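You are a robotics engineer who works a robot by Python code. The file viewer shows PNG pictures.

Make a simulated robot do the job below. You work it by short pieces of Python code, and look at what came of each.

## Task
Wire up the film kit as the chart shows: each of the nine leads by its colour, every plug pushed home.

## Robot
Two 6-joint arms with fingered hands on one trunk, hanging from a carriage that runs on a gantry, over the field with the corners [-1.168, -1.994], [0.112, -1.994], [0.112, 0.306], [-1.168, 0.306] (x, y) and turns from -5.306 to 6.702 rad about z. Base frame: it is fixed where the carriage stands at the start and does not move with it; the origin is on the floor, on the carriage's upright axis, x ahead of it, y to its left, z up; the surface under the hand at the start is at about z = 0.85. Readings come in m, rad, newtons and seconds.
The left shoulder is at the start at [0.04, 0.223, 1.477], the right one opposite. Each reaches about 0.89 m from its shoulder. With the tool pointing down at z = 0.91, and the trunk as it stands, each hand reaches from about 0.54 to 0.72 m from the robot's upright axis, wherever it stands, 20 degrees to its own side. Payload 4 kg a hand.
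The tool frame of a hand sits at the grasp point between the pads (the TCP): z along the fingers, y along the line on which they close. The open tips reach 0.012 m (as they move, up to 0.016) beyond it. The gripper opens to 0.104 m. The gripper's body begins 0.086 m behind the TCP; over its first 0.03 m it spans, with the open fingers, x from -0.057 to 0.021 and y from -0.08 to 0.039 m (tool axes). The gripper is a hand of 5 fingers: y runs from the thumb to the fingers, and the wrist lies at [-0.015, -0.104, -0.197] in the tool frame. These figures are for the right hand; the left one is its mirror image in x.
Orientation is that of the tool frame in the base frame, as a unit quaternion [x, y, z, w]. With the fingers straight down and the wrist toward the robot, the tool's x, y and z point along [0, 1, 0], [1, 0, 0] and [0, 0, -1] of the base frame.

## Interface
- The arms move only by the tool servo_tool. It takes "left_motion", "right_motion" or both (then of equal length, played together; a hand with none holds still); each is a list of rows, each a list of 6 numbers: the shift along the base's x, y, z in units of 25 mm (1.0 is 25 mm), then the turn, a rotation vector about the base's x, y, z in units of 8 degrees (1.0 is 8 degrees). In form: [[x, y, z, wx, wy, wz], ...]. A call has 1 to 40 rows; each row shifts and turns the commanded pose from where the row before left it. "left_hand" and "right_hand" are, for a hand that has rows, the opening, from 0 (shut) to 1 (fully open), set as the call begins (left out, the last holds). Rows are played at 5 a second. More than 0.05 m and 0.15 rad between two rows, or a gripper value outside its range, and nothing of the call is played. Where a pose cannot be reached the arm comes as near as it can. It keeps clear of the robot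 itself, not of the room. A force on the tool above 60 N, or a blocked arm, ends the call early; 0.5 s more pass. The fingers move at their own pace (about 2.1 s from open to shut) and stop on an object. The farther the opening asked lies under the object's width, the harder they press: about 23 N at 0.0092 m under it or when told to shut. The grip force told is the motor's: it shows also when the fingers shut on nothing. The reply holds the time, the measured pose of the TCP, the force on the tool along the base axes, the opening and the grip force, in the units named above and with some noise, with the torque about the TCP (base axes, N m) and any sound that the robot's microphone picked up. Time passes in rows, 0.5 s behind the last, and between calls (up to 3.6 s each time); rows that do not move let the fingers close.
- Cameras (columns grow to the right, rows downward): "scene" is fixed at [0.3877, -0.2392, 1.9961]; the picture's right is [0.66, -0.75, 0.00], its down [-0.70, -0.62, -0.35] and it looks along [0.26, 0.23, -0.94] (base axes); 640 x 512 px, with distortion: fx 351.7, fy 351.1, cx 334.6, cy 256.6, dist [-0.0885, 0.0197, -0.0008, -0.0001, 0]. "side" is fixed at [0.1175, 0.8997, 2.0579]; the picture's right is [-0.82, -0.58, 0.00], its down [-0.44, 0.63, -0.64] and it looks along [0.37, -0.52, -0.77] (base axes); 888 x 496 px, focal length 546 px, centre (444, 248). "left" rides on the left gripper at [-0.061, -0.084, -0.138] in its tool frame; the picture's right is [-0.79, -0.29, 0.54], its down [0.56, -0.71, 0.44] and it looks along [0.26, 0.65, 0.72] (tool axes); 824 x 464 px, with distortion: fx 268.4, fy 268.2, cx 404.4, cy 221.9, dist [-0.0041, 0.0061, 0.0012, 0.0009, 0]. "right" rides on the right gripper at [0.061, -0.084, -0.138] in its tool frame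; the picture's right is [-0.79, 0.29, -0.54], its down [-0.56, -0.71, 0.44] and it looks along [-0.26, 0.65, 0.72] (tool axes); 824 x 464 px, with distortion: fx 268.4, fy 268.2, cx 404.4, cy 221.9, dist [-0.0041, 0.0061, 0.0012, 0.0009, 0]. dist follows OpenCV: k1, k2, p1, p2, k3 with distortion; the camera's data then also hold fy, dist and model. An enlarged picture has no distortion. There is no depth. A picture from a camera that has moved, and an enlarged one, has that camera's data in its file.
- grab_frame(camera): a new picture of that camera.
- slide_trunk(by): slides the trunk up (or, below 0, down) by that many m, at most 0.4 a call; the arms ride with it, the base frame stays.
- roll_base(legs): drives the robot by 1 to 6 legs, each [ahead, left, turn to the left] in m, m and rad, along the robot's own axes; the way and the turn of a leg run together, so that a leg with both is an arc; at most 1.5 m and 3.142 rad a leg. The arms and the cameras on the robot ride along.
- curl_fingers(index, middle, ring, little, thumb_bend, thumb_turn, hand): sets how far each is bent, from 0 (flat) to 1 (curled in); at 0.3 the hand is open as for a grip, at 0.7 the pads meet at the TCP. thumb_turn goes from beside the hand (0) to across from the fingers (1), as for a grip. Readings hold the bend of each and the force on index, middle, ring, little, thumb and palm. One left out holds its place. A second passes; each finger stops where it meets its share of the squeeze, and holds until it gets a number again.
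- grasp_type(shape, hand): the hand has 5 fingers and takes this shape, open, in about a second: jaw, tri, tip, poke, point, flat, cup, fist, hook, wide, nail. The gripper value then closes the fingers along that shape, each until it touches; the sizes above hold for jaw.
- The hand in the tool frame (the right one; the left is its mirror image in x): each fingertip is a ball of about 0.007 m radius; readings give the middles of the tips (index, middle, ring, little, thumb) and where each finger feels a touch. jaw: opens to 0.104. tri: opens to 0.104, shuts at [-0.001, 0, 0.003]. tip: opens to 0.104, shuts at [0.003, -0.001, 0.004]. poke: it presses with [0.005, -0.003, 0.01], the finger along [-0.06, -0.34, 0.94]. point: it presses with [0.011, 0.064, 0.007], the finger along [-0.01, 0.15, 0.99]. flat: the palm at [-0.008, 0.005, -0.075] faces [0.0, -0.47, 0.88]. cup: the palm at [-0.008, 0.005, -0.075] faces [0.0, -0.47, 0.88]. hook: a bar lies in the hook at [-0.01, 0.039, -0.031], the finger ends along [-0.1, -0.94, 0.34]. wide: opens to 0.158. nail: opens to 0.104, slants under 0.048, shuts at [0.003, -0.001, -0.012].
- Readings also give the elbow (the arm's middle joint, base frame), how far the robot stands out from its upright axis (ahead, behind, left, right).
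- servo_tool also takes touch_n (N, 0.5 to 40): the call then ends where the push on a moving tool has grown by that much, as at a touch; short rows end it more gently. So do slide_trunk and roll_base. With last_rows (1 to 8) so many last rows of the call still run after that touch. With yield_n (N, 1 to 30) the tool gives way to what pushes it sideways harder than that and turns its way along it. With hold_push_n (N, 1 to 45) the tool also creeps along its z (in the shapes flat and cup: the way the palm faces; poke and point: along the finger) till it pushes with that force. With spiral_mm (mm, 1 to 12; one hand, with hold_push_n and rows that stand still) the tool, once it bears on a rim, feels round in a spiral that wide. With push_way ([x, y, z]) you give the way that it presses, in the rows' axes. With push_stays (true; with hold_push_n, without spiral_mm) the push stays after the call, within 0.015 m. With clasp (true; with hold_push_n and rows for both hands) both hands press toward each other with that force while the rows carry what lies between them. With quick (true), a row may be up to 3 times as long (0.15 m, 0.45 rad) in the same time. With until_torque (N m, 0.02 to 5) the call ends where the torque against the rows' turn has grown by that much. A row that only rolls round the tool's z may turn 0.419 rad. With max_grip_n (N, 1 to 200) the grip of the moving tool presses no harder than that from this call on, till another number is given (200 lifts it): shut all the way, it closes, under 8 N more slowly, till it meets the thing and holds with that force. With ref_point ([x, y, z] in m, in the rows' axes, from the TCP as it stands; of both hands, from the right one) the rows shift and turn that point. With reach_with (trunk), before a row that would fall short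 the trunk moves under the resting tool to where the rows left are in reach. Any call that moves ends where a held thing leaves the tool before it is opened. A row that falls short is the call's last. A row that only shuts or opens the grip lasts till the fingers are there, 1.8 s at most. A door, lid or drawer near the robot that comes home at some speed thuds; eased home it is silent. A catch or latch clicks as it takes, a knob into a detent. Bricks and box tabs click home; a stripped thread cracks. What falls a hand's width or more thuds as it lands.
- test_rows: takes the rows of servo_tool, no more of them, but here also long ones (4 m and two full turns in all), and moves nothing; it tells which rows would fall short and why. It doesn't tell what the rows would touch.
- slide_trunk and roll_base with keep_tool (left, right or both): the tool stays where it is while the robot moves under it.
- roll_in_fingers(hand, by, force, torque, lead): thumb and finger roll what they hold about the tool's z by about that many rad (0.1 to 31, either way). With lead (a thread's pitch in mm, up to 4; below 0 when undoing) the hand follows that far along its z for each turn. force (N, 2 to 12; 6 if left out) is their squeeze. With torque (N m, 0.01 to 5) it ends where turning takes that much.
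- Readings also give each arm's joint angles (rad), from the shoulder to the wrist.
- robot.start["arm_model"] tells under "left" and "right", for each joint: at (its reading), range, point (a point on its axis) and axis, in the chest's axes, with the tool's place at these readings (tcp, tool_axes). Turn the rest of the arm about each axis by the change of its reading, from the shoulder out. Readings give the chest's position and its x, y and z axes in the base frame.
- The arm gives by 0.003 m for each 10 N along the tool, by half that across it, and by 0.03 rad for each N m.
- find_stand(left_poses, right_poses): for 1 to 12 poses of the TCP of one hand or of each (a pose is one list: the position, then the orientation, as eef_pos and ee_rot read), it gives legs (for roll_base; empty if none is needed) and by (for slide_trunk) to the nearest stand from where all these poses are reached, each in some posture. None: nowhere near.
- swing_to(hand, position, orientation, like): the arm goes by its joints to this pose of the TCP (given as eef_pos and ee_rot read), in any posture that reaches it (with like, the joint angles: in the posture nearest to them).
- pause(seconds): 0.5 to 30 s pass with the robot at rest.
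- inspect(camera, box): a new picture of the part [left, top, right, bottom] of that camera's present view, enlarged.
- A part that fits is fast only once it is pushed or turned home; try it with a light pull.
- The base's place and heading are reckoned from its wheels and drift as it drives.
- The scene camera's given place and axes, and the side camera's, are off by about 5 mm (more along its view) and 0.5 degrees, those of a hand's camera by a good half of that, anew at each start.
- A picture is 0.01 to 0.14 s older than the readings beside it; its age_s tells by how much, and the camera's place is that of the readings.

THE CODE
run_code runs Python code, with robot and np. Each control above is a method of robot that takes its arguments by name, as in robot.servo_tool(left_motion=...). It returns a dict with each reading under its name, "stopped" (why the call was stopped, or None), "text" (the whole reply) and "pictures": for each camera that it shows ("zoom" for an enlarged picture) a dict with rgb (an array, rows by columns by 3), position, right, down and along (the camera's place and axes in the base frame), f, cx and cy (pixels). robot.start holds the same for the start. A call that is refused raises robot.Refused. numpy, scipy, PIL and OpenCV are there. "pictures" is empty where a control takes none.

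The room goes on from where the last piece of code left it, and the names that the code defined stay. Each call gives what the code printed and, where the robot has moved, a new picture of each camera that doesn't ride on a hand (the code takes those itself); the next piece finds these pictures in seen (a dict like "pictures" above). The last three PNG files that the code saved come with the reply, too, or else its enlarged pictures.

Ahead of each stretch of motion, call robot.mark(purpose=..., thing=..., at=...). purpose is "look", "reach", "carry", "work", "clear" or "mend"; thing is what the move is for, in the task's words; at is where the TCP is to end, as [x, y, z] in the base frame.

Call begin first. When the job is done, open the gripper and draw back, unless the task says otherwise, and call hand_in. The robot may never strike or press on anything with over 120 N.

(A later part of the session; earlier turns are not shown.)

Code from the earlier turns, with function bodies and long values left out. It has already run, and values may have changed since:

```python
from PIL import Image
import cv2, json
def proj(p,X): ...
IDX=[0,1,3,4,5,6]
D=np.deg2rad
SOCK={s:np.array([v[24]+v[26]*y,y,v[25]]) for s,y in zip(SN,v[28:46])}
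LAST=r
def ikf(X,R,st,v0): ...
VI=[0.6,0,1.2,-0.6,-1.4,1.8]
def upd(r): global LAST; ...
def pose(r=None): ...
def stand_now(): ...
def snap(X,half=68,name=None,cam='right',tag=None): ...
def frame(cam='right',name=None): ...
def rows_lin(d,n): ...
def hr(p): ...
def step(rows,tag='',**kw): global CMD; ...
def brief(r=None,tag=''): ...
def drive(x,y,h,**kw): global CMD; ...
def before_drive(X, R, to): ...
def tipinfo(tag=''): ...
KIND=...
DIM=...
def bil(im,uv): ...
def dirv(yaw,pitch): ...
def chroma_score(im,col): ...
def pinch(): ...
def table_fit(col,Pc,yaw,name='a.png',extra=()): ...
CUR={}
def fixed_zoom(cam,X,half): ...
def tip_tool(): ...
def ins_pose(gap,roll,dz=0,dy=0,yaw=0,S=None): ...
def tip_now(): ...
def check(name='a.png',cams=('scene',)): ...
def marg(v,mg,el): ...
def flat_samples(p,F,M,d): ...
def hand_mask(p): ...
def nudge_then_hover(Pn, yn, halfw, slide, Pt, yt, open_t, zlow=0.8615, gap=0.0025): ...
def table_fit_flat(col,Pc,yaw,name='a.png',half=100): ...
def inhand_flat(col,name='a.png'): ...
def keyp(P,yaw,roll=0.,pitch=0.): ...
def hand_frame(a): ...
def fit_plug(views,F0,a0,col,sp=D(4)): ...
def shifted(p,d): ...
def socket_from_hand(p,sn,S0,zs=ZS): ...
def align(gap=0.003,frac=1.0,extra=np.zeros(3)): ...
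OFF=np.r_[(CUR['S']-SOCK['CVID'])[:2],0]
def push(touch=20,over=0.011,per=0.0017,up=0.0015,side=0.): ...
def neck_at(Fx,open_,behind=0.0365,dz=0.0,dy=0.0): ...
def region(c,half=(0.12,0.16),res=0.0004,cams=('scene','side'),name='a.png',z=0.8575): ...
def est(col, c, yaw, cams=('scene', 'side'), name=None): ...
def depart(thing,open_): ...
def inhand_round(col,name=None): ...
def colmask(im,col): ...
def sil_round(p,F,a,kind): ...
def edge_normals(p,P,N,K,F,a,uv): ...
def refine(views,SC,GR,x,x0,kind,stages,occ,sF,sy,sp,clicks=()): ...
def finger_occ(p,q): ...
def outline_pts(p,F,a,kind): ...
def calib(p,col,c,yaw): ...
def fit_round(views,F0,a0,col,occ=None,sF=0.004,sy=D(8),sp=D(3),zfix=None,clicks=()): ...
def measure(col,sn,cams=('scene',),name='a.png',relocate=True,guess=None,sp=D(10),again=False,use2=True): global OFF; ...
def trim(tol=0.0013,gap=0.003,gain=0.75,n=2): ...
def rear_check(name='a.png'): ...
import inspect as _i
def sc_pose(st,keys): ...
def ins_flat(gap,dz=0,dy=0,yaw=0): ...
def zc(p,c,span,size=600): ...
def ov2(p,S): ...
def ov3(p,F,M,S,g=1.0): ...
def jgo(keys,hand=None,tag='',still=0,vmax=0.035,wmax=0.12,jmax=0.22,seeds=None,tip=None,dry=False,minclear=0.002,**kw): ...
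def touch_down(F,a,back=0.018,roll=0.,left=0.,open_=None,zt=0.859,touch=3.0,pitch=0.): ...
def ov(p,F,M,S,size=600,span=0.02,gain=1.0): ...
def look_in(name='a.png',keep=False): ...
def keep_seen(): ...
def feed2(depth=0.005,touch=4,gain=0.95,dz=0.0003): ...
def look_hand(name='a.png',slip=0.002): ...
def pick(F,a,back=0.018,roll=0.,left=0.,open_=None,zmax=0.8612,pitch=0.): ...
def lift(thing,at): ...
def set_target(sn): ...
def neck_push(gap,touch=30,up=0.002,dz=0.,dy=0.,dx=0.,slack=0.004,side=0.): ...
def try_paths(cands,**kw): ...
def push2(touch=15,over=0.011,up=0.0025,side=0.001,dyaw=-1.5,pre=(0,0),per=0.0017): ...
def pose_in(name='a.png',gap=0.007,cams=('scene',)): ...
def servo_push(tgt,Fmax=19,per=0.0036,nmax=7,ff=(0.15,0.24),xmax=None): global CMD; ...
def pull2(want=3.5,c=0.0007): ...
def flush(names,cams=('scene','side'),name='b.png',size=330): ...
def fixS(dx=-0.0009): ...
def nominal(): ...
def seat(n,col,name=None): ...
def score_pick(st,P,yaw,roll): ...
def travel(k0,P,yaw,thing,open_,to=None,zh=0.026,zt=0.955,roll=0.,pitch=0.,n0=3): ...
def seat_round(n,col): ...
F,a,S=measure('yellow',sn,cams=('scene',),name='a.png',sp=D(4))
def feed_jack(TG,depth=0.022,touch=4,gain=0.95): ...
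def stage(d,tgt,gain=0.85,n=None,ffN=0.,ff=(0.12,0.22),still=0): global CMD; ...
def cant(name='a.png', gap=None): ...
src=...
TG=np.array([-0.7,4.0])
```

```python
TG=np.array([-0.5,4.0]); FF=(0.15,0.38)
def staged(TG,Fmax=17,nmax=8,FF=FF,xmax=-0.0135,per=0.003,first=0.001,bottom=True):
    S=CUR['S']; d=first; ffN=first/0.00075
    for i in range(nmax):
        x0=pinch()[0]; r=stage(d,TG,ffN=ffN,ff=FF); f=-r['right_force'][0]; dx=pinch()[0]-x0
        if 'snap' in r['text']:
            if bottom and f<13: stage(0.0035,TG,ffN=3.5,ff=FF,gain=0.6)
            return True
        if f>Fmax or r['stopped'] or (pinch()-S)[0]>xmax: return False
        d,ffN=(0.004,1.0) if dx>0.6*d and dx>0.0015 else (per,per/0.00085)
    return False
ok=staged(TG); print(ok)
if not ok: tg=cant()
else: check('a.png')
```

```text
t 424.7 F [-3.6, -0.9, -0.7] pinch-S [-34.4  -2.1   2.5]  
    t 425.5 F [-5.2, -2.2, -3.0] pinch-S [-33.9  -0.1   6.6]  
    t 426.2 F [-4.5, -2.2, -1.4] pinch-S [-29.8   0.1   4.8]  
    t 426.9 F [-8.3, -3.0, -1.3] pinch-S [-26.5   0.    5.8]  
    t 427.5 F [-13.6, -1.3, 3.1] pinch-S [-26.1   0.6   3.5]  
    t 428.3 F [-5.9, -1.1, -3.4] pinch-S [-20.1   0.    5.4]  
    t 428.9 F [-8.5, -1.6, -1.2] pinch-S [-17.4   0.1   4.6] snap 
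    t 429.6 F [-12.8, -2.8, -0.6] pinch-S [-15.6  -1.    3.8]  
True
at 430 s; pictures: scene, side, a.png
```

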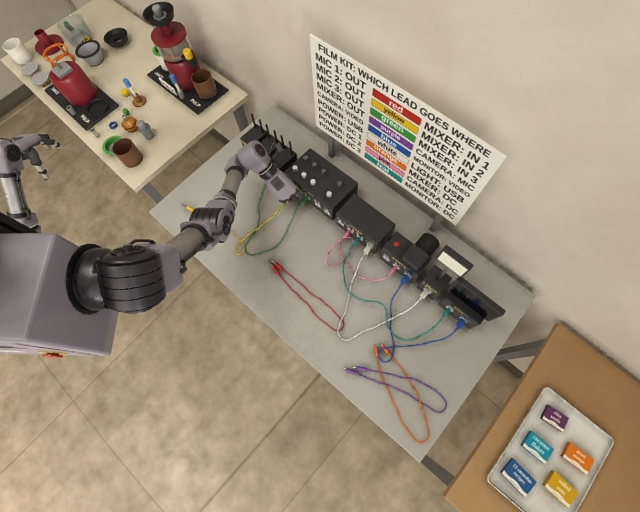

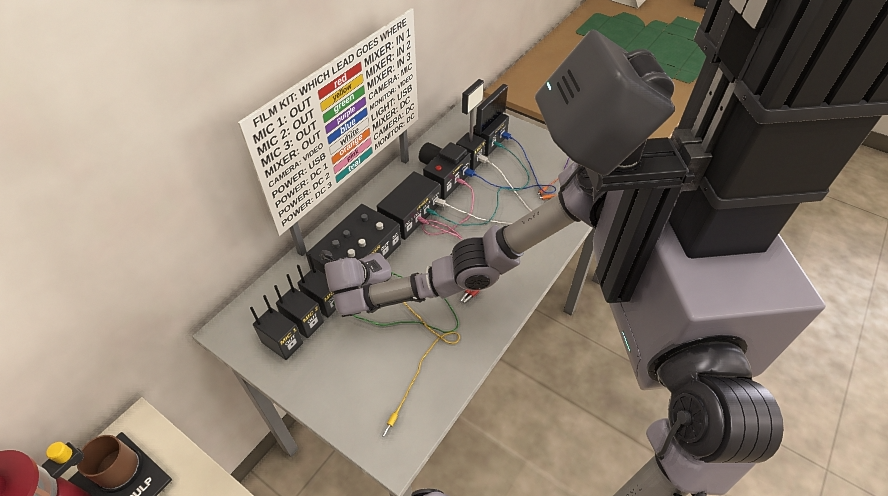

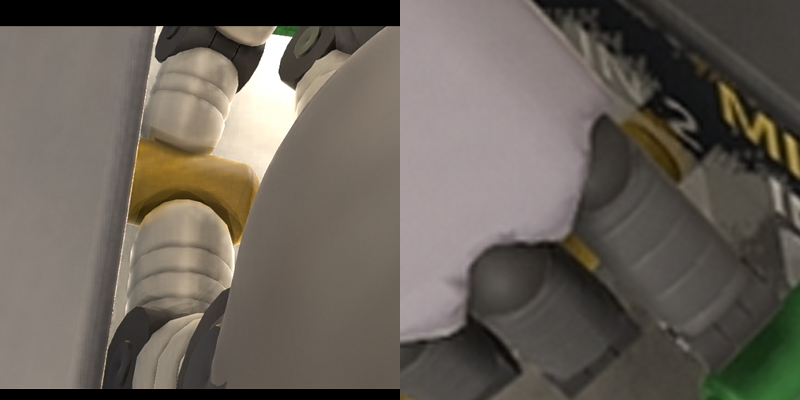

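```python
pull2(2.5,c=0.00065)
c1,y1=est('yellow',[0.493,0.567],D(93),name='a.png')
P=c1-0.004*dirv(y1,0)
for cz in (1.41,1.36):
    out=[(round(float(score_pick((x,y,D(h),cz),P,y1,0)),2),(x,y,h)) for x in (0.1,0.05,0,-0.05,-0.1) for y in (0.297,) for h in range(55,96,5)]
    print(cz,sorted(out,reverse=True)[:10])
def sock_scores(sn_,rl,st,pit=0):
    m=9; info=None
    for d in ([-0.016,0,0.004],[-0.07,0,0.01]):
        X,R=keyp(SOCK[sn_]+[0,0,-0.003]+d,0,D(rl),D(pit)); v,mg,el=ikf(X,R,st,VI); k=marg(v,mg,el)
        if k<m: m=k; info=(np.round(v,2).tolist(),round(float(el[2]),3))
    return round(float(m),2),info
for sn_ in ('MIC2','MIC1'):
    for rl in (10,18,25,32):
        out=[(sock_scores(sn_,rl,(0.106,0.3,D(h),cz)),h,cz) for h in range(40,71,5) for cz in (1.41,1.38,1.35,1.32,1.29)]
        out.sort(key=lambda o:-o[0][0]); print(sn_,rl,[(o[0][0],o[1],o[2]) for o in out[:4]],out[0][0][1])
```

```text
pull t 430.7   X [0.7843 0.2968 0.8801] F [0.4, 0.6, -1.2] T [-0.03, 0.05, 0.0] w 0.0064 ff 18.8 22.5 0.1
    moved [-2.1  1.   1.6] mean F [0.83, 0.81, -1.85]
  est yellow scene [0.4946 0.5633] 99.6 [(125, 125)]
  est yellow side [0.4945 0.5649] 99.4 [(124, 124)]
1.41 [(0.65, (-0.05, 0.297, 75)), (0.64, (-0.05, 0.297, 80)), (0.6, (-0.1, 0.297, 75)), (0.59, (-0.05, 0.297, 85)), (0.59, (-0.1, 0.297, 80)), (0.59, (-0.1, 0.297, 70)), (0.57, (0, 0.297, 80)), (0.54, (-0.1, 0.297, 85)), (0.53, (0, 0.297, 85)), (0.52, (-0.1, 0.297, 65))]
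1.36 [(0.67, (-0.1, 0.297, 70)), (0.62, (-0.1, 0.297, 75)), (0.57, (-0.1, 0.297, 65)), (0.55, (-0.05, 0.297, 70)), (0.53, (-0.05, 0.297, 75)), (0.53, (-0.1, 0.297, 80)), (0.48, (-0.05, 0.297, 80)), (0.47, (0, 0.297, 75)), (0.43, (-0.05, 0.297, 85)), (0.41, (0, 0.297, 80))]
MIC2 10 [(0.15, 55, 1.38), (0.14, 50, 1.38), (0.13, 50, 1.35), (0.12, 55, 1.41)] ([0.53, 0.06, 1.02, -0.34, -1.85, 2.85], 1.099)
MIC2 18 [(0.18, 50, 1.38), (0.15, 50, 1.41), (0.15, 50, 1.35), (0.15, 55, 1.38)] ([0.54, 0.0, 1.05, -0.32, -1.77, 2.82], 1.1)
MIC2 25 [(0.18, 50, 1.38), (0.17, 50, 1.35), (0.16, 50, 1.41), (0.13, 55, 1.38)] ([0.48, 0.03, 1.18, -0.21, -1.75, 2.82], 1.088)
MIC2 32 [(0.18, 50, 1.35), (0.17, 50, 1.38), (0.16, 50, 1.41), (0.15, 45, 1.41)] ([0.43, 0.07, 1.38, -0.09, -1.8, 2.82], 1.05)
MIC1 10 [(0.08, 60, 1.35), (0.07, 55, 1.32), (0.05, 65, 1.35), (0.04, 60, 1.32)] ([0.67, 0.07, 0.88, -0.32, -1.88, 2.92], 1.1)
MIC1 18 [(0.12, 55, 1.32), (0.1, 55, 1.35), (0.08, 60, 1.35), (0.07, 50, 1.32)] ([0.67, 0.01, 1.02, -0.3, -1.89, 2.87], 1.07)
MIC1 25 [(0.12, 55, 1.32), (0.1, 50, 1.35), (0.1, 50, 1.32), (0.1, 50, 1.29)] ([0.61, 0.03, 1.16, -0.21, -1.87, 2.88], 1.055)
MIC1 32 [(0.14, 50, 1.32), (0.14, 50, 1.29), (0.13, 50, 1.35), (0.12, 50, 1.38)] ([0.62, -0.04, 1.16, -0.19, -1.78, 2.85], 1.057)
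at 431 s; pictures: scene, side, a.png
```

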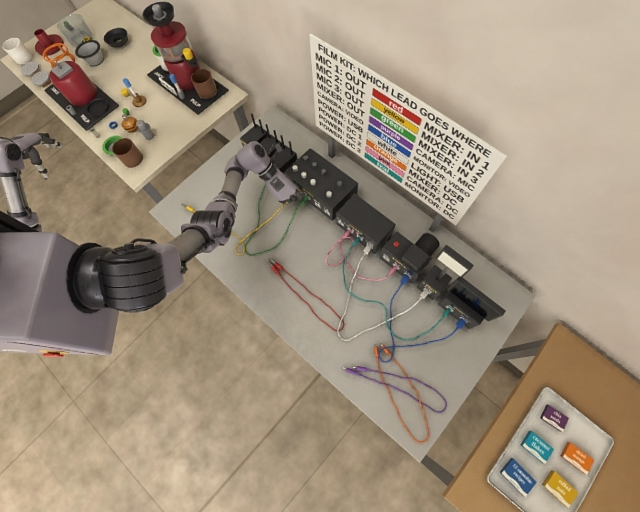

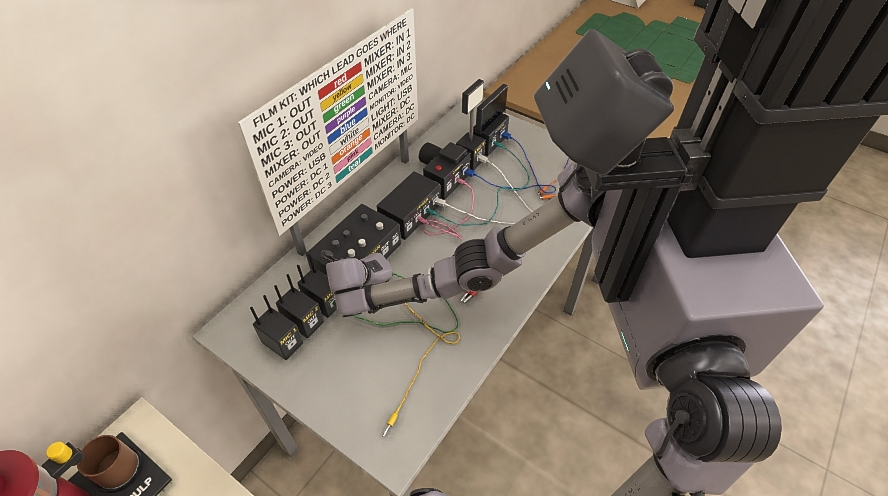

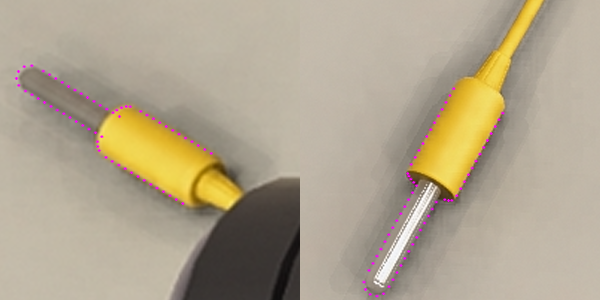

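```python
pull2(3.2,c=0.0008)
k0=depart('yellow lead, first plug',0.15)
travel(k0,P,y1,'yellow lead, second plug',0.25,to=(-0.03,0.294,D(72)))
F,a=table_fit('yellow',c1+OFF,y1)
flush(['IN2','IN3']); seat_round('IN2','yellow'); seat_round('IN3','green'); Image.open('b.png').save('b.png'); Image.open('a.png').save('a.png')
```

```text
pull t 431.8   X [0.784  0.2964 0.8803] F [3.1, 2.0, -1.4] T [-0.02, 0.08, 0.0] w 0.006 ff 19.5 23.4 0.1
    moved [-0.3 -0.4  0.2] mean F [3.89, 1.36, -1.3]
open t 434.4   X [0.7841 0.2969 0.8805] F [1.3, 2.3, 0.3] T [-0.03, 0.0, 0.03] w 0.0172 ff 1.4 0.1 0.1
  path {'n': 13, 'margin': 0.18, 'min_q6': 1.3, 'max_q2': 0.26, 'elbow_z': 1.068, 'end': [-0.19, 0.26, 1.88, -0.3, -1.3, 1.6]} clear ((0.014, 0, 2, 0), 0.07)
travel t 437.4   X [0.7035 0.2575 0.9312] F [-0.9, 0.0, 0.0] T [-0.03, -0.03, 0.02] w 0.0164 ff 0.0 0.1 0.1
    err mm [8.4 3.8 4.3] deg [0.3 0.2 0.1]
leg [-0.072  0.115] 0.531 max x,y [0.098 0.302]
drive t 439.1   X [0.5004 0.5646 0.9309] F [-0.6, 0.1, 0.6] T [-0.01, -0.02, -0.02] w 0.0164 ff 0.0 0.0 0.1
   stand [-0.0266, 0.2951, 1.252]
  path {'n': 5, 'margin': 0.61, 'min_q6': 1.14, 'max_q2': 0.24, 'elbow_z': 1.072, 'end': [-0.19, 0.2, 1.7, -0.37, -1.14, 1.65]} clear ((0.241, 1, 3, 0), 0.034)
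hover t 440.5   X [0.5005 0.5605 0.8704] F [0.1, -1.0, 0.5] T [0.01, 0.0, -0.02] w 0.0254 ff 0.0 0.1 0.1
    err mm [ 1.9  0.3 -1.5] deg [-0.2  0.2 -0.1]
    tips z [0.8827 0.8838] [ 0.0079  0.0187 -0.0115] [-0.0002 -0.0204 -0.0129] dist 0.04 gf 0.0
fit centre [0.4944 0.5645 0.8555] yaw 99.7 [(127, 134)]
IN2 yellow front - face (mm), scene and side [0.2, -0.1]
IN3 green front - face (mm), scene and side [-0.1, -0.2]
at 441 s; pictures: scene, side, b.png, a.png
```

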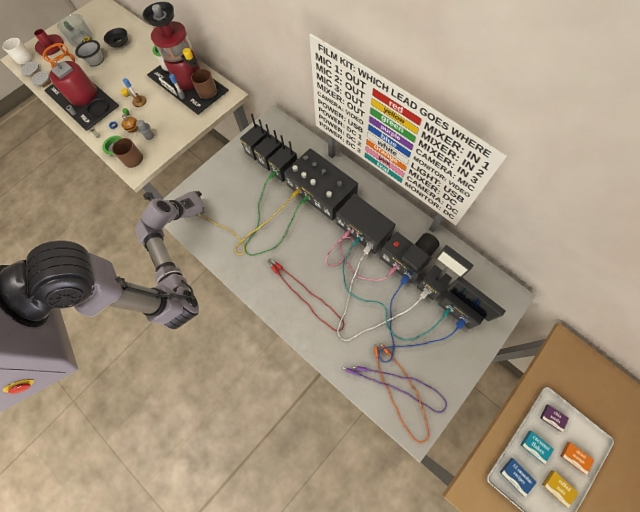

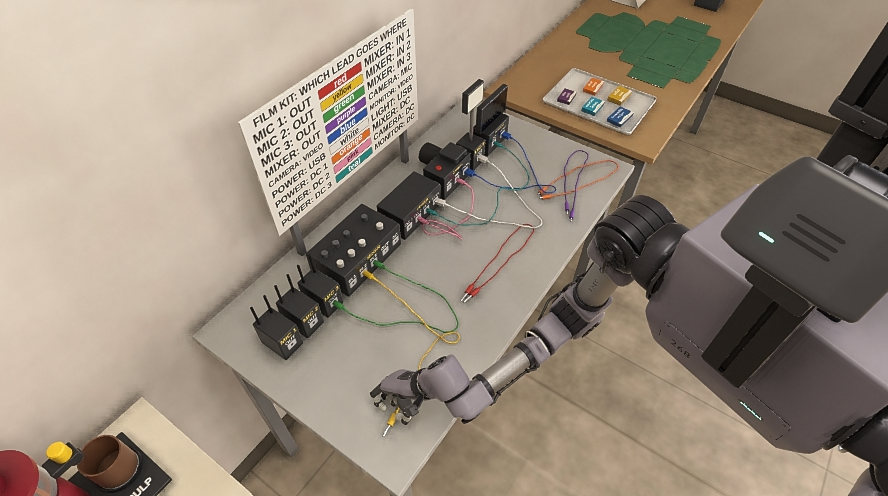

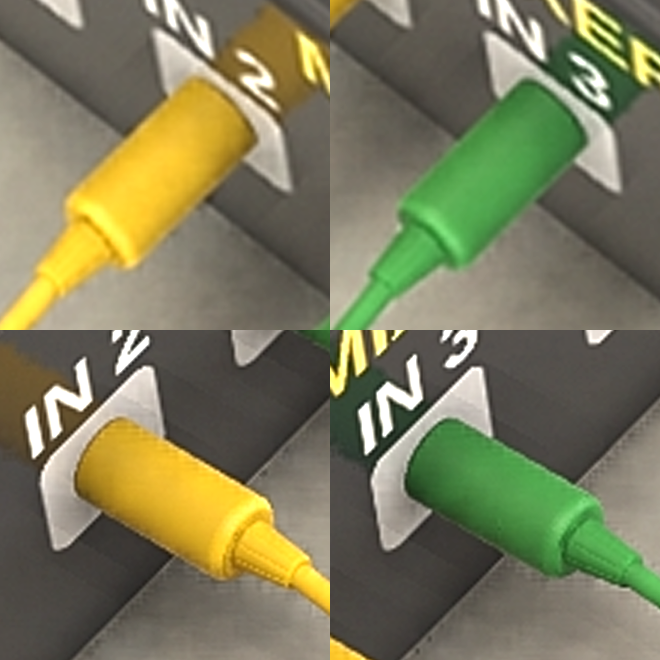

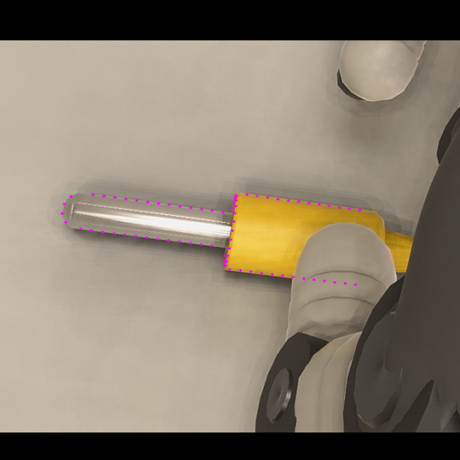

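```python
pick(F,a,0.018)
lift('yellow lead, second plug to MIC 2 OUT',[0.74,0.49,0.887]); inhand_round('yellow')
sn='MIC2'; set_target(sn); RL=D(18); to=(0.104,0.297,D(50))
kb=before_drive(*keyp([0.685,0.42,0.95],D(25),D(10),D(0)),to); print(kb[0])
jgo([keyp([0.495,0.575,0.92],D(88),D(2),D(0)),kb],vmax=0.04,wmax=0.13,tag='carry',tip=tip_tool())
drive(*to)
jgo([ins_pose(0.04,RL,0.025,-0.015,D(5)),ins_pose(0.014,RL,0.001)],tip=tip_tool(),vmax=0.03,still=1,tag='standoff'); tipinfo()
F,a,S=measure('yellow',sn,cams=('scene',),name='a.png')
```

```text
touch t 443.6 STOP stopped in row 13 (right hand): the force on the tool changed by as mu X [0.4963 0.5608 0.8449] F [-0.3, -0.4, 1.7] T [0.03, -0.02, -0.01] w 0.0256 ff 1.3 0.9 0.1
    tips z [0.8573 0.8591] [ 0.0079  0.0187 -0.0115] [ 0.0011 -0.0207 -0.0134] dist 0.04 gf 0.0
    [[0.0025, 0.015, -0.0051], None, None, None, [-0.0042, -0.0156, -0.0067]]
    index, thumb vs plug front [array([-19.7, -20.9,   1.8]), array([-16.1,  18.9,   3.6])]
close t 444.9   X [0.4952 0.5608 0.8444] F [-0.8, 0.8, 3.3] T [-0.04, -0.01, 0.01] w 0.0112 ff 3.5 5.6 0.1
    tips z [0.8581 0.859 ] [ 0.0066  0.0091 -0.0128] [ 0.0017 -0.0143 -0.014 ] dist 0.0239 gf 3.4
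lift t 446.0   X [0.4964 0.5614 0.8675] F [-0.5, -0.7, 0.1] T [-0.01, 0.02, -0.01] w 0.0076 ff 8.5 8.4 0.1
    tips z [0.881  0.8806] [ 0.0067  0.0074 -0.0124] [ 0.0002 -0.0138 -0.013 ] dist 0.0222 gf 10.3
in hand [(105, 117)] [18.  -9.1 -4.1] [ 0.866 -0.333  0.374] guess [18.6 -8.1 -3.8]
[0.46798938 0.62406992 0.93655166]
  path {'n': 10, 'margin': 0.18, 'min_q6': 1.14, 'max_q2': 0.19, 'elbow_z': 1.066, 'end': [0.23, -0.01, 1.54, -0.52, -1.83, 2.3]} clear ((0.244, 1, 3, 0), 0.052)
carry t 448.5   X [0.468  0.6227 0.9347] F [-0.1, -0.3, -1.4] T [0.04, 0.0, 0.02] w 0.0078 ff 9.6 9.3 0.1
    err mm [ 0.  -1.4 -1.9] deg [ 0.2 -0.1  0.2]
leg [ 0.066 -0.114] -0.379 max x,y [0.104 0.302]
drive t 450.3   X [0.6852 0.4178 0.9353] F [0.5, 0.0, -0.4] T [-0.01, 0.01, 0.01] w 0.0078 ff 9.6 9.4 0.1
   stand [0.1013, 0.2948, 0.873]
  path {'n': 8, 'margin': 0.05, 'min_q6': 1.62, 'max_q2': 0.01, 'elbow_z': 1.08, 'end': [0.62, 0.01, 0.79, -0.29, -1.62, 2.95]} clear ((0.011, 7, 12, 0), 0.03)
standoff t 452.6   X [0.7411 0.4917 0.8777] F [0.5, 1.1, -0.5] T [-0.02, 0.03, 0.0] w 0.0066 ff 10.1 10.1 0.1
    err mm [ 0.9 -0.3  1.1] deg [-0.   0.2  0.1]
    tips z [0.8879 0.8949] [ 0.0067  0.0074 -0.0124] [ 0.0009 -0.0142 -0.0132] dist 0.0224 gf 9.9
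   sockets seen [('MIC2', [2.4, -0.5])]
   tip-S [-14.  -2.   0.] yaw,pitch [-2.8 -0.2] [(114, 118), ('second view', np.float64(2.8), 58.0, 33.8)] F tool [19.1 -9.2 -4.4] a [ 0.887 -0.288  0.362] S [0.8039 0.491  0.8896]
at 453 s; pictures: scene, side, a.png
```

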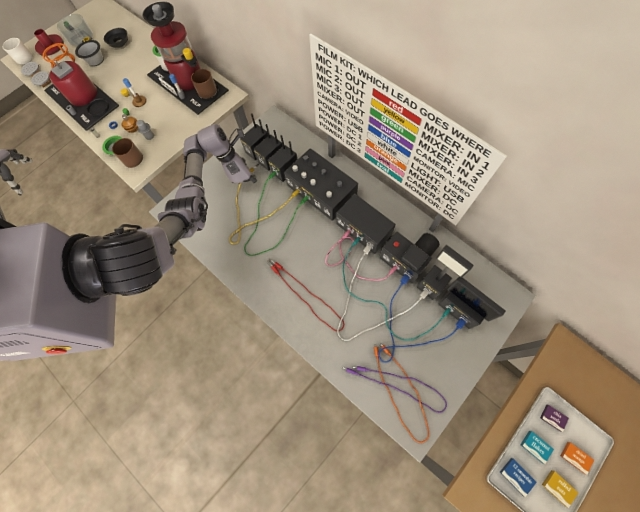

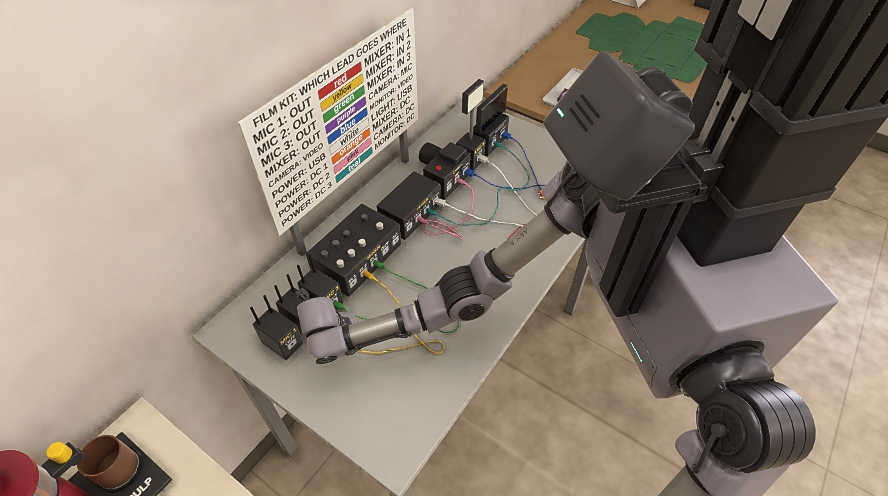

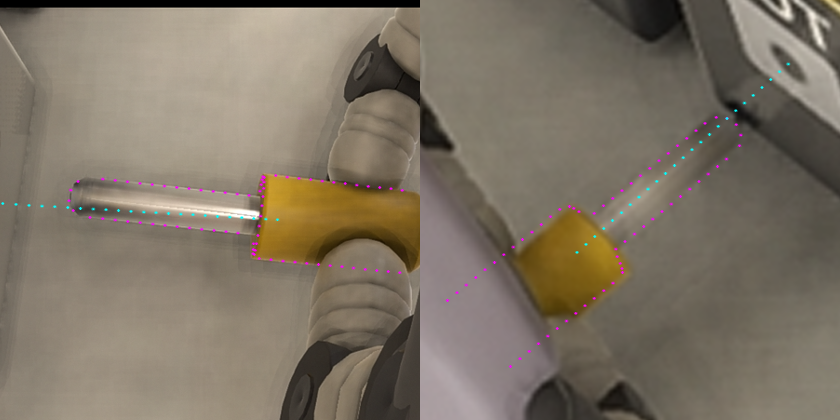

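```python
def reach_push(RL,gaps=(0.005,-0.015,-0.031,-0.043),st=None):
    st=st or stand_now(); v=np.array(LAST['right_joint angles'])[IDX]
    for g in gaps:
        X,R=ins_pose(g,RL,0.004 if g<-0.035 else 0); v,mg,el=ikf(X,R,st,v); print(g,round(float(mg),2),np.round(v,2))
reach_push(RL); st=list(stand_now()); st[3]-=0.04; reach_push(RL,st=st)
X,R=pose(); t=robot.test_rows(right_motion=[[0.057/0.025,0.1,0.15,0,0,2.8/8]]); print(t['text'][:400])
```

```text
0.005 0.11 [ 0.63  0.02  0.77 -0.3  -1.6   2.9 ]
-0.015 0.11 [ 0.71  0.05  0.64 -0.28 -1.53  2.89]
-0.031 0.11 [ 0.79  0.07  0.49 -0.28 -1.46  2.9 ]
-0.043 0.06 [ 0.86  0.08  0.36 -0.27 -1.4   2.9 ]
0.005 0.15 [ 0.61  0.03  0.94 -0.3  -1.74  2.85]
-0.015 0.15 [ 0.67  0.05  0.84 -0.28 -1.69  2.85]
-0.031 0.16 [ 0.73  0.07  0.73 -0.27 -1.64  2.84]
-0.043 0.16 [ 0.77  0.08  0.66 -0.26 -1.61  2.84]
every row is in reach
right fingertips at the last pose, as now bent (base frame): [[0.796, 0.482, 0.89], [0.767, 0.486, 0.932], [0.75, 0.493, 0.935], [0.735, 0.501, 0.936], [0.797, 0.504, 0.898]]
at 453 s; pictures: scene, side
```

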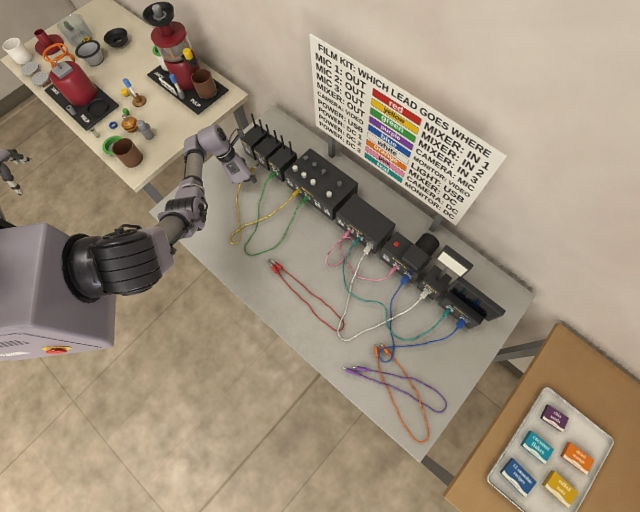

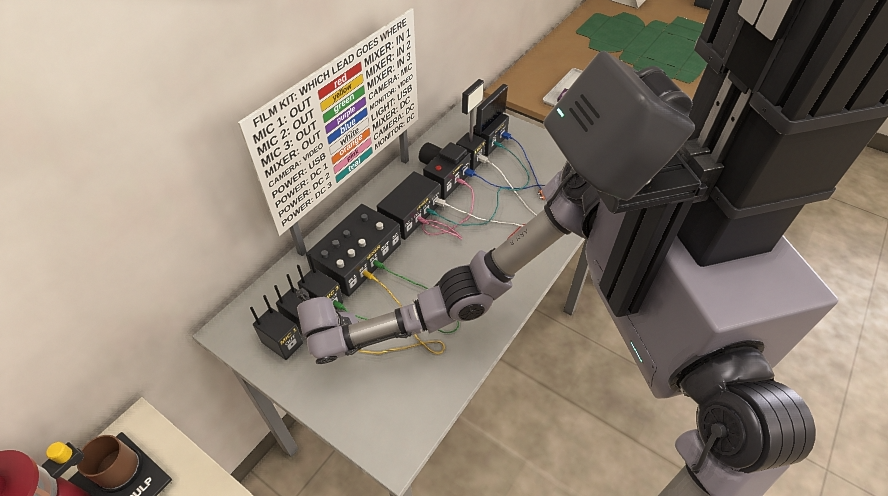

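```python
r=upd(robot.slide_trunk(by=-0.04,keep_tool='right')); CMD=pose(); brief(r,'trunk'); print(stand_now())
robot.mark(purpose='work',thing='yellow plug into MIC 2 OUT',at=[0.785,0.492,0.879])
align(0.005); F,a,S=measure('yellow',sn,cams=('scene',),name='a.png',sp=D(4)); print(nominal())
```

```text
trunk t 453.8   X [0.7385 0.4929 0.8776] F [-0.4, -0.3, -0.3] T [0.0, 0.0, 0.0] w 0.0066 ff 10.3 10.1 0.1
(0.1017, 0.2947, 0.873, 1.3713)
align t 454.6   X [0.7514 0.4901 0.8784] F [-0.1, 0.1, 0.1] T [0.0, 0.02, 0.0] w 0.0066 ff 10.1 10.1 0.1
    err mm [ 1.3 -1.2  0.9] deg [ 0.3 -0.1 -0.4]
    tip-S by reading [-3.7 -1.6  1. ]
   sockets seen [('MIC2', [-2.0, 0.7])]
   tip-S [-1.5 -2.9  0.3] yaw,pitch [-1.   0.2] [(111, 118), ('second view', np.float64(1.3), 61.8, 35.5)] F tool [19.3 -9.3 -4.9] a [ 0.891 -0.279  0.358] S [0.8017 0.4918 0.8908]
[-1.32575229  1.17334733]
at 455 s; pictures: scene, side, a.png
```

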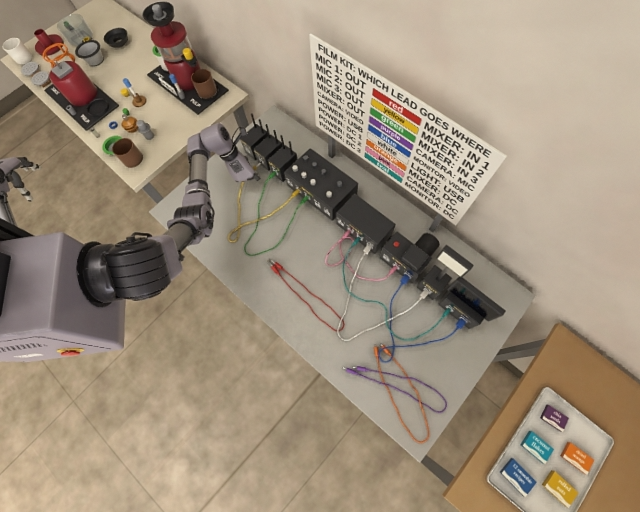

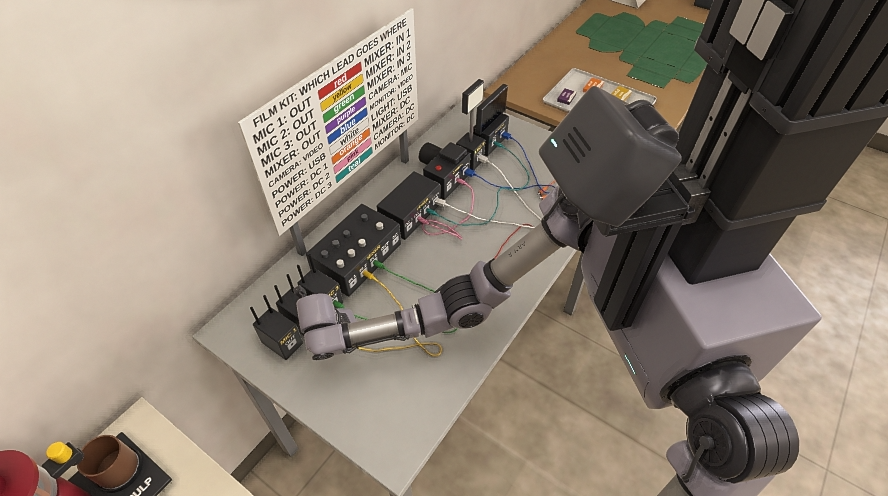

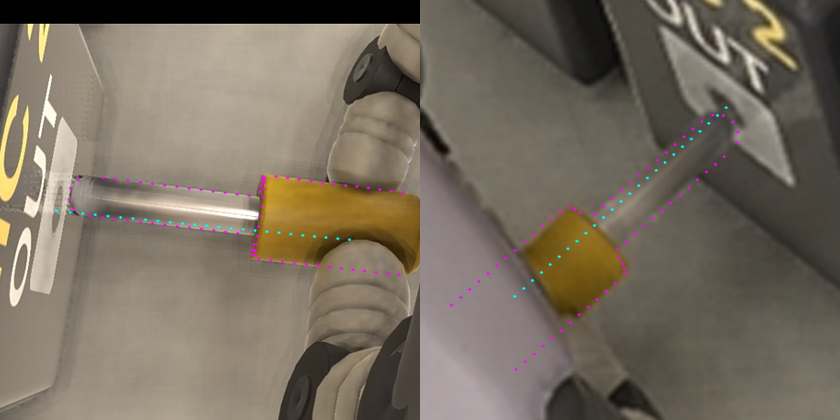

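```python
OFF=np.r_[np.array([0.8030,0.4907])-SOCK[sn][:2],0]; CUR['zs']=0.8896
F,a,S=measure('yellow',sn,cams=('scene',),name='a.png',sp=D(4),relocate=False); print(nominal())
A,B=CUR['views']; Image.fromarray(np.hstack([ov(A,F,a,S),ov(B,F,a,S,gain=1.3)])).save('b.png')
```

```text
tip-S [-2.4 -2.  -0.6] yaw,pitch [-0.9  0.7] [(109, 118), ('second view', np.float64(2.5), 50.9, 31.5)] F tool [19.3 -9.3 -5. ] a [ 0.892 -0.283  0.351] S [0.8026 0.491  0.892 ]
[-1.30643949  1.20808278]
at 455 s; pictures: a.png, b.png
```

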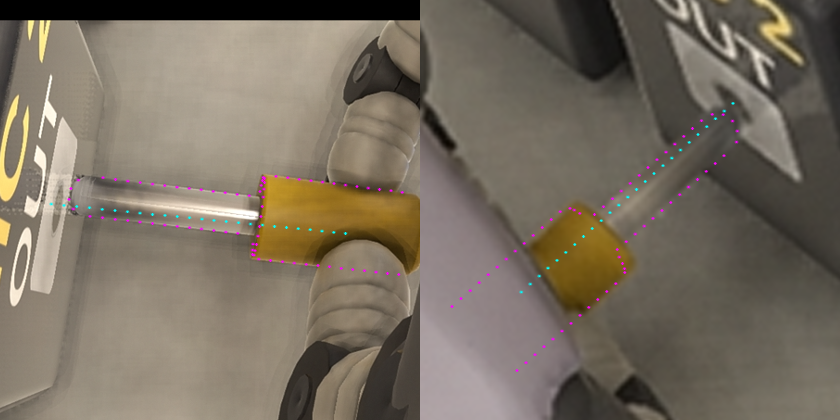

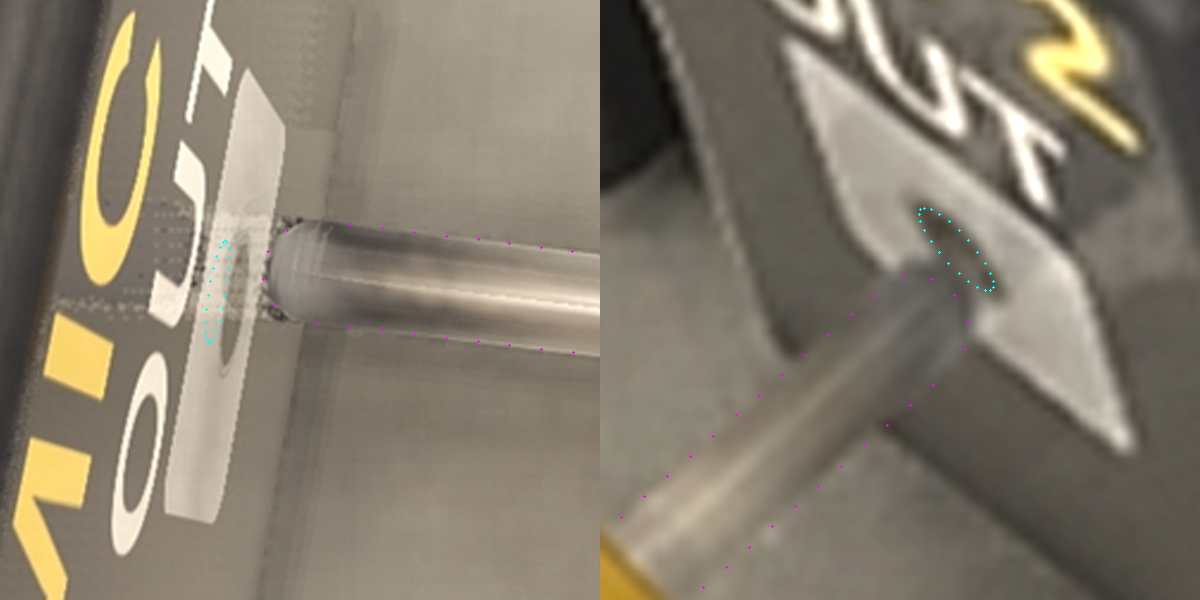

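```python
OFF=np.r_[np.array([0.8017,0.4918])-SOCK[sn][:2],0]; CUR['zs']=0.8900
F,a,S=measure('yellow',sn,cams=('scene',),name='b.png',sp=D(4)); TG=nominal(); print(TG)
e=tip_now()-S
step([list(np.array([-0.0008,-0.9*e[1],-0.9*e[2]])/0.025)+[0,0,0.8/8],[0]*6],'centre'); print(np.round((tip_now()-S)*1000,1))
look_in('a.png')
```

```text
sockets seen [('MIC2', [0.1, -0.1])]
   tip-S [-1.4 -2.8  0.4] yaw,pitch [-0.8  1. ] [(107, 118), ('second view', np.float64(1.0), 64.6, 36.1)] F tool [19.3 -9.2 -4.8] a [ 0.893 -0.286  0.347] S [0.8016 0.4918 0.891 ]
[-1.25265412  1.52733163]
centre t 455.1   X [0.7531 0.4938 0.8784] F [0.7, 0.6, 0.5] T [0.01, 0.01, -0.01] w 0.0066 ff 10.1 10.1 0.1
[0.3 1.9 0.4]
   seen tip-S [0.3 1.7 0. ] yaw, nose-up, roll [0.  0.3] [(114, 118), ('second view', np.float64(0.8), 67.9, 34.5)] reading [0.3 1.9 0.4]
at 455 s; pictures: scene, side, b.png, a.png
```

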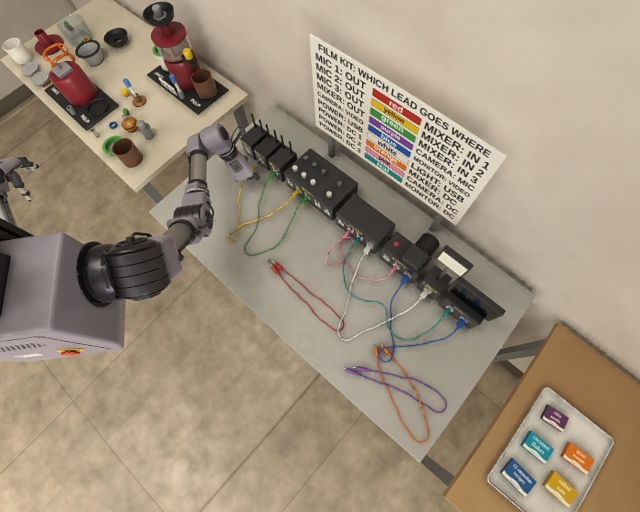

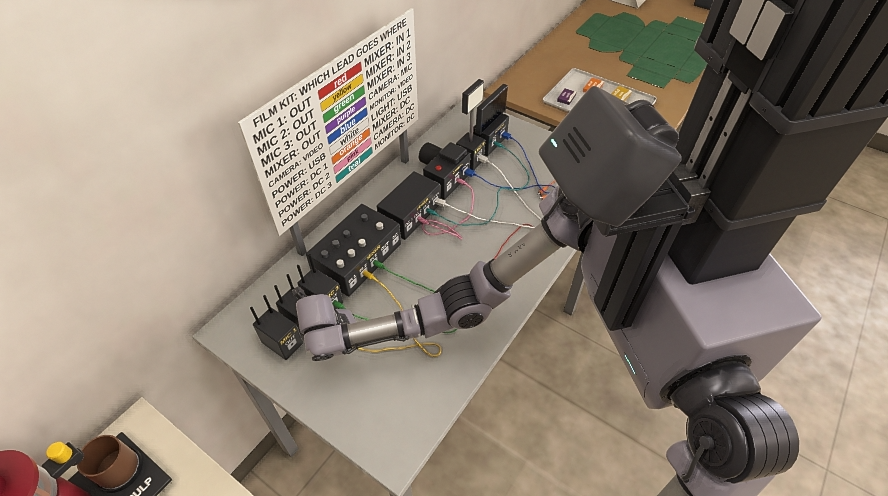

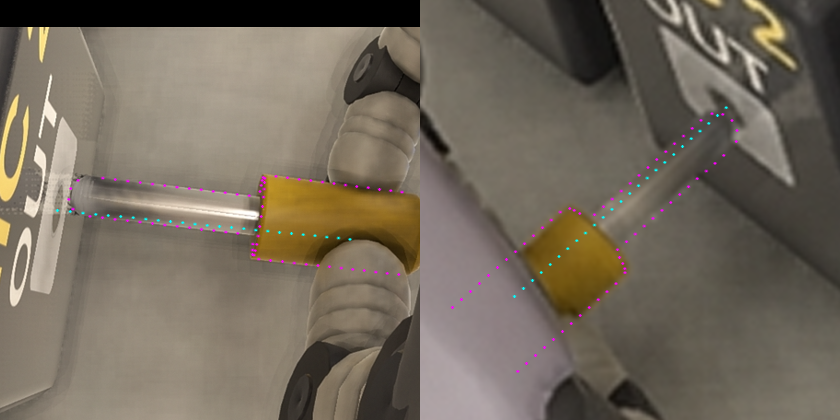

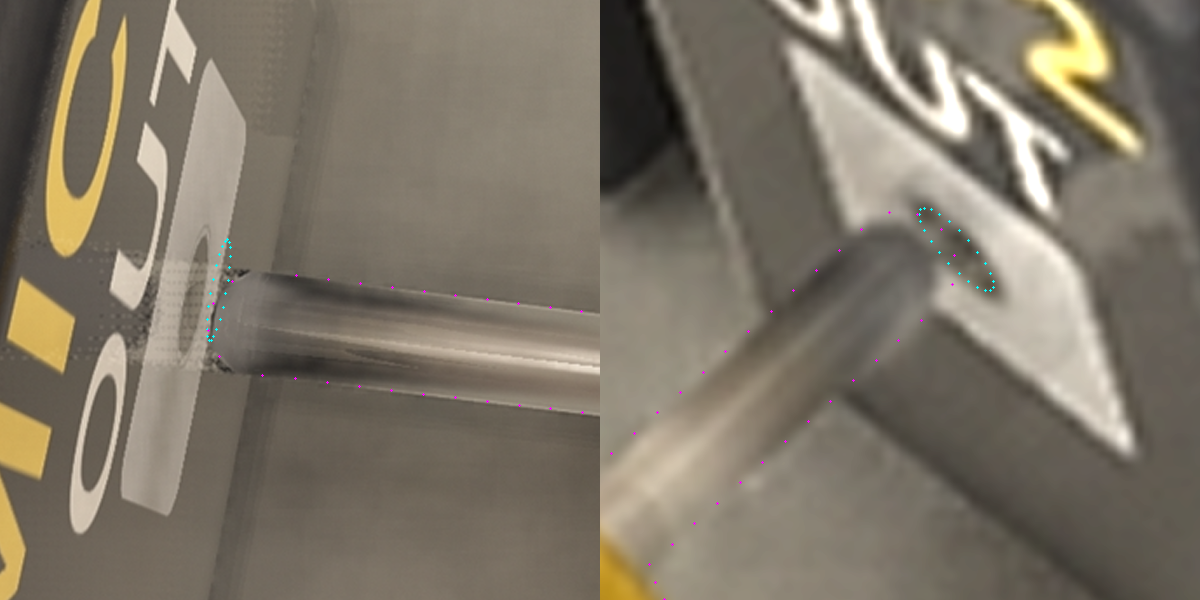

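```python
rows=[list(np.array([0,-0.0011,-0.0002])/0.025)+[0,0,0],[0]*6]+rows_lin([0.006,0,0],4)+rows_lin([0.012,0,0],5)
step(rows,'feed',touch_n=3.5); print(np.round((tip_now()-S)*1000,1),'nominal',TG); tg=cant()
```

```text
feed t 457.9 STOP stopped in row 11 (right hand): the force on the tool changed by as mu X [0.7657 0.4927 0.8775] F [-2.1, -0.5, -0.5] T [0.01, 0.02, -0.02] w 0.007 ff 15.7 15.9 0.0
[12.9  0.6 -0.5] nominal [-1.25265412  1.52733163]
    view [ 0.99 -0.12] body [-23.04   0.33] pin near mouth [-5.15  0.15]
    view [0.84 0.55] body [-21.54  -0.27] pin near mouth [-5.15 -0.05]
    rear is off (deg y,z) [ 0.4 -1.8] pinch-S [-36.2  -0.7   0.2] -> straight at [-1.   1.4]
at 458 s; pictures: scene, side, a.png
```

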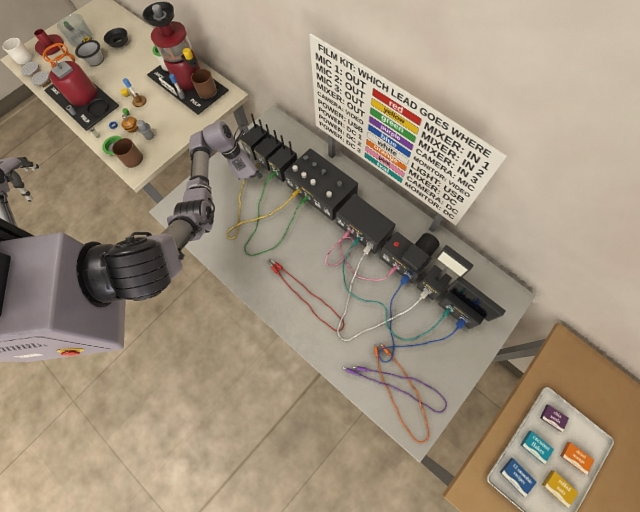

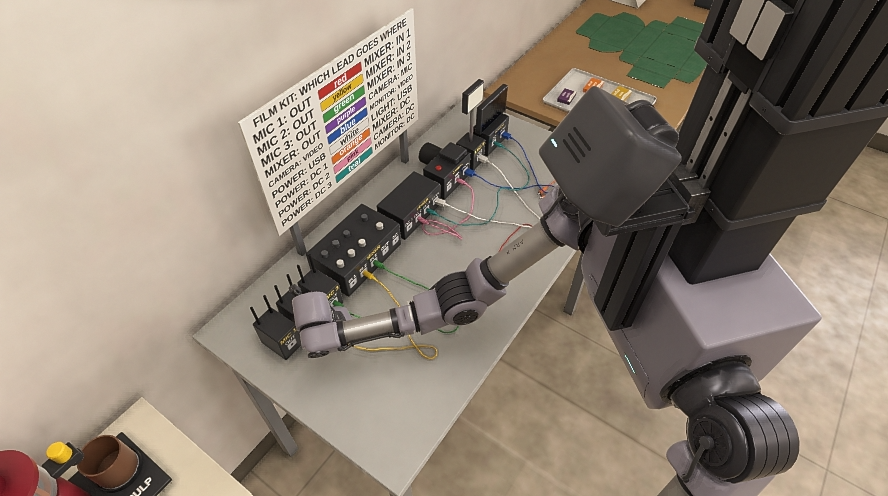

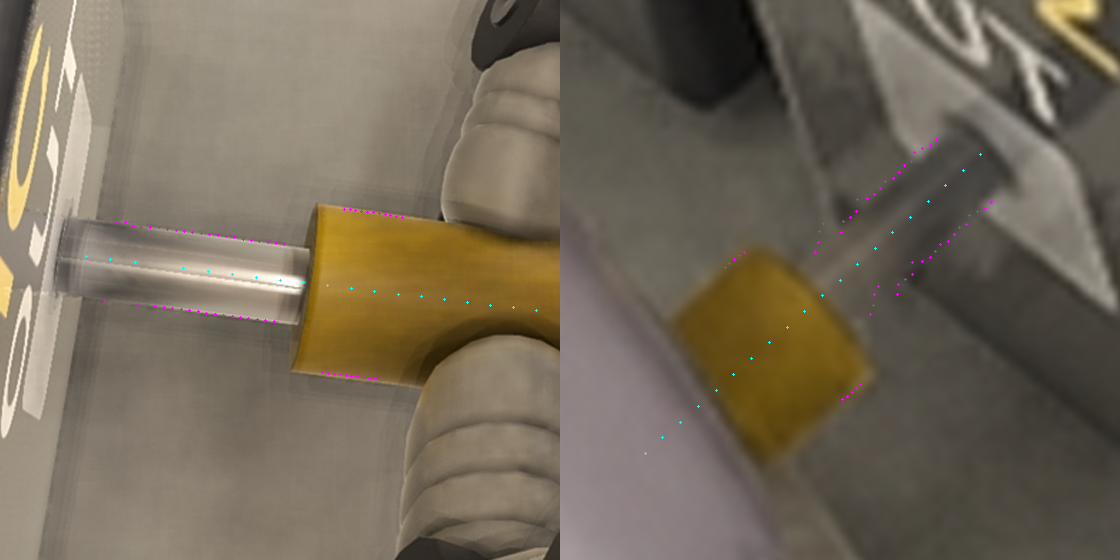

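```python
ok=staged(np.array([-1.0,1.5]),FF=(0.1,0.33),first=0.002,xmax=-0.011,nmax=9); print(ok)
if ok: pull2(3,c=0.00072); check('a.png')
else: tg=cant()
```

```text
t 458.6 F [-3.4, 0.5, -0.8] pinch-S [-35.8  -0.7   0.8]  
    t 459.2 F [-4.4, -0.1, -1.6] pinch-S [-35.7  -1.9   2.2]  
    t 459.8 F [-1.9, 0.0, -1.9] pinch-S [-32.4  -0.8   2.4]  
    t 460.4 F [-5.1, -0.9, -0.8] pinch-S [-30.   -1.    1.4]  
    t 461.1 F [-10.4, -0.7, 0.0] pinch-S [-26.7   0.3  -0. ]  
    t 461.8 F [-8.7, 0.1, -2.1] pinch-S [-23.3  -0.3   1.7]  
    t 462.6 F [-10.8, 0.5, -2.9] pinch-S [-19.8  -0.3   1.6]  
    t 463.3 F [-11.1, 1.2, -5.6] pinch-S [-16.9  -0.7   2. ] snap 
    t 464.0 F [-18.4, -0.3, -1.8] pinch-S [-17.1  -0.3   2. ]  
True
pull t 465.0   X [0.7843 0.4922 0.8796] F [5.2, 4.6, -2.7] T [-0.06, 0.1, 0.09] w 0.0052 ff 19.9 25.7 0.0
    moved [-1.7 -1.5  0.4] mean F [5.02, 4.81, -3.43]
at 465 s; pictures: scene, side, a.png
```

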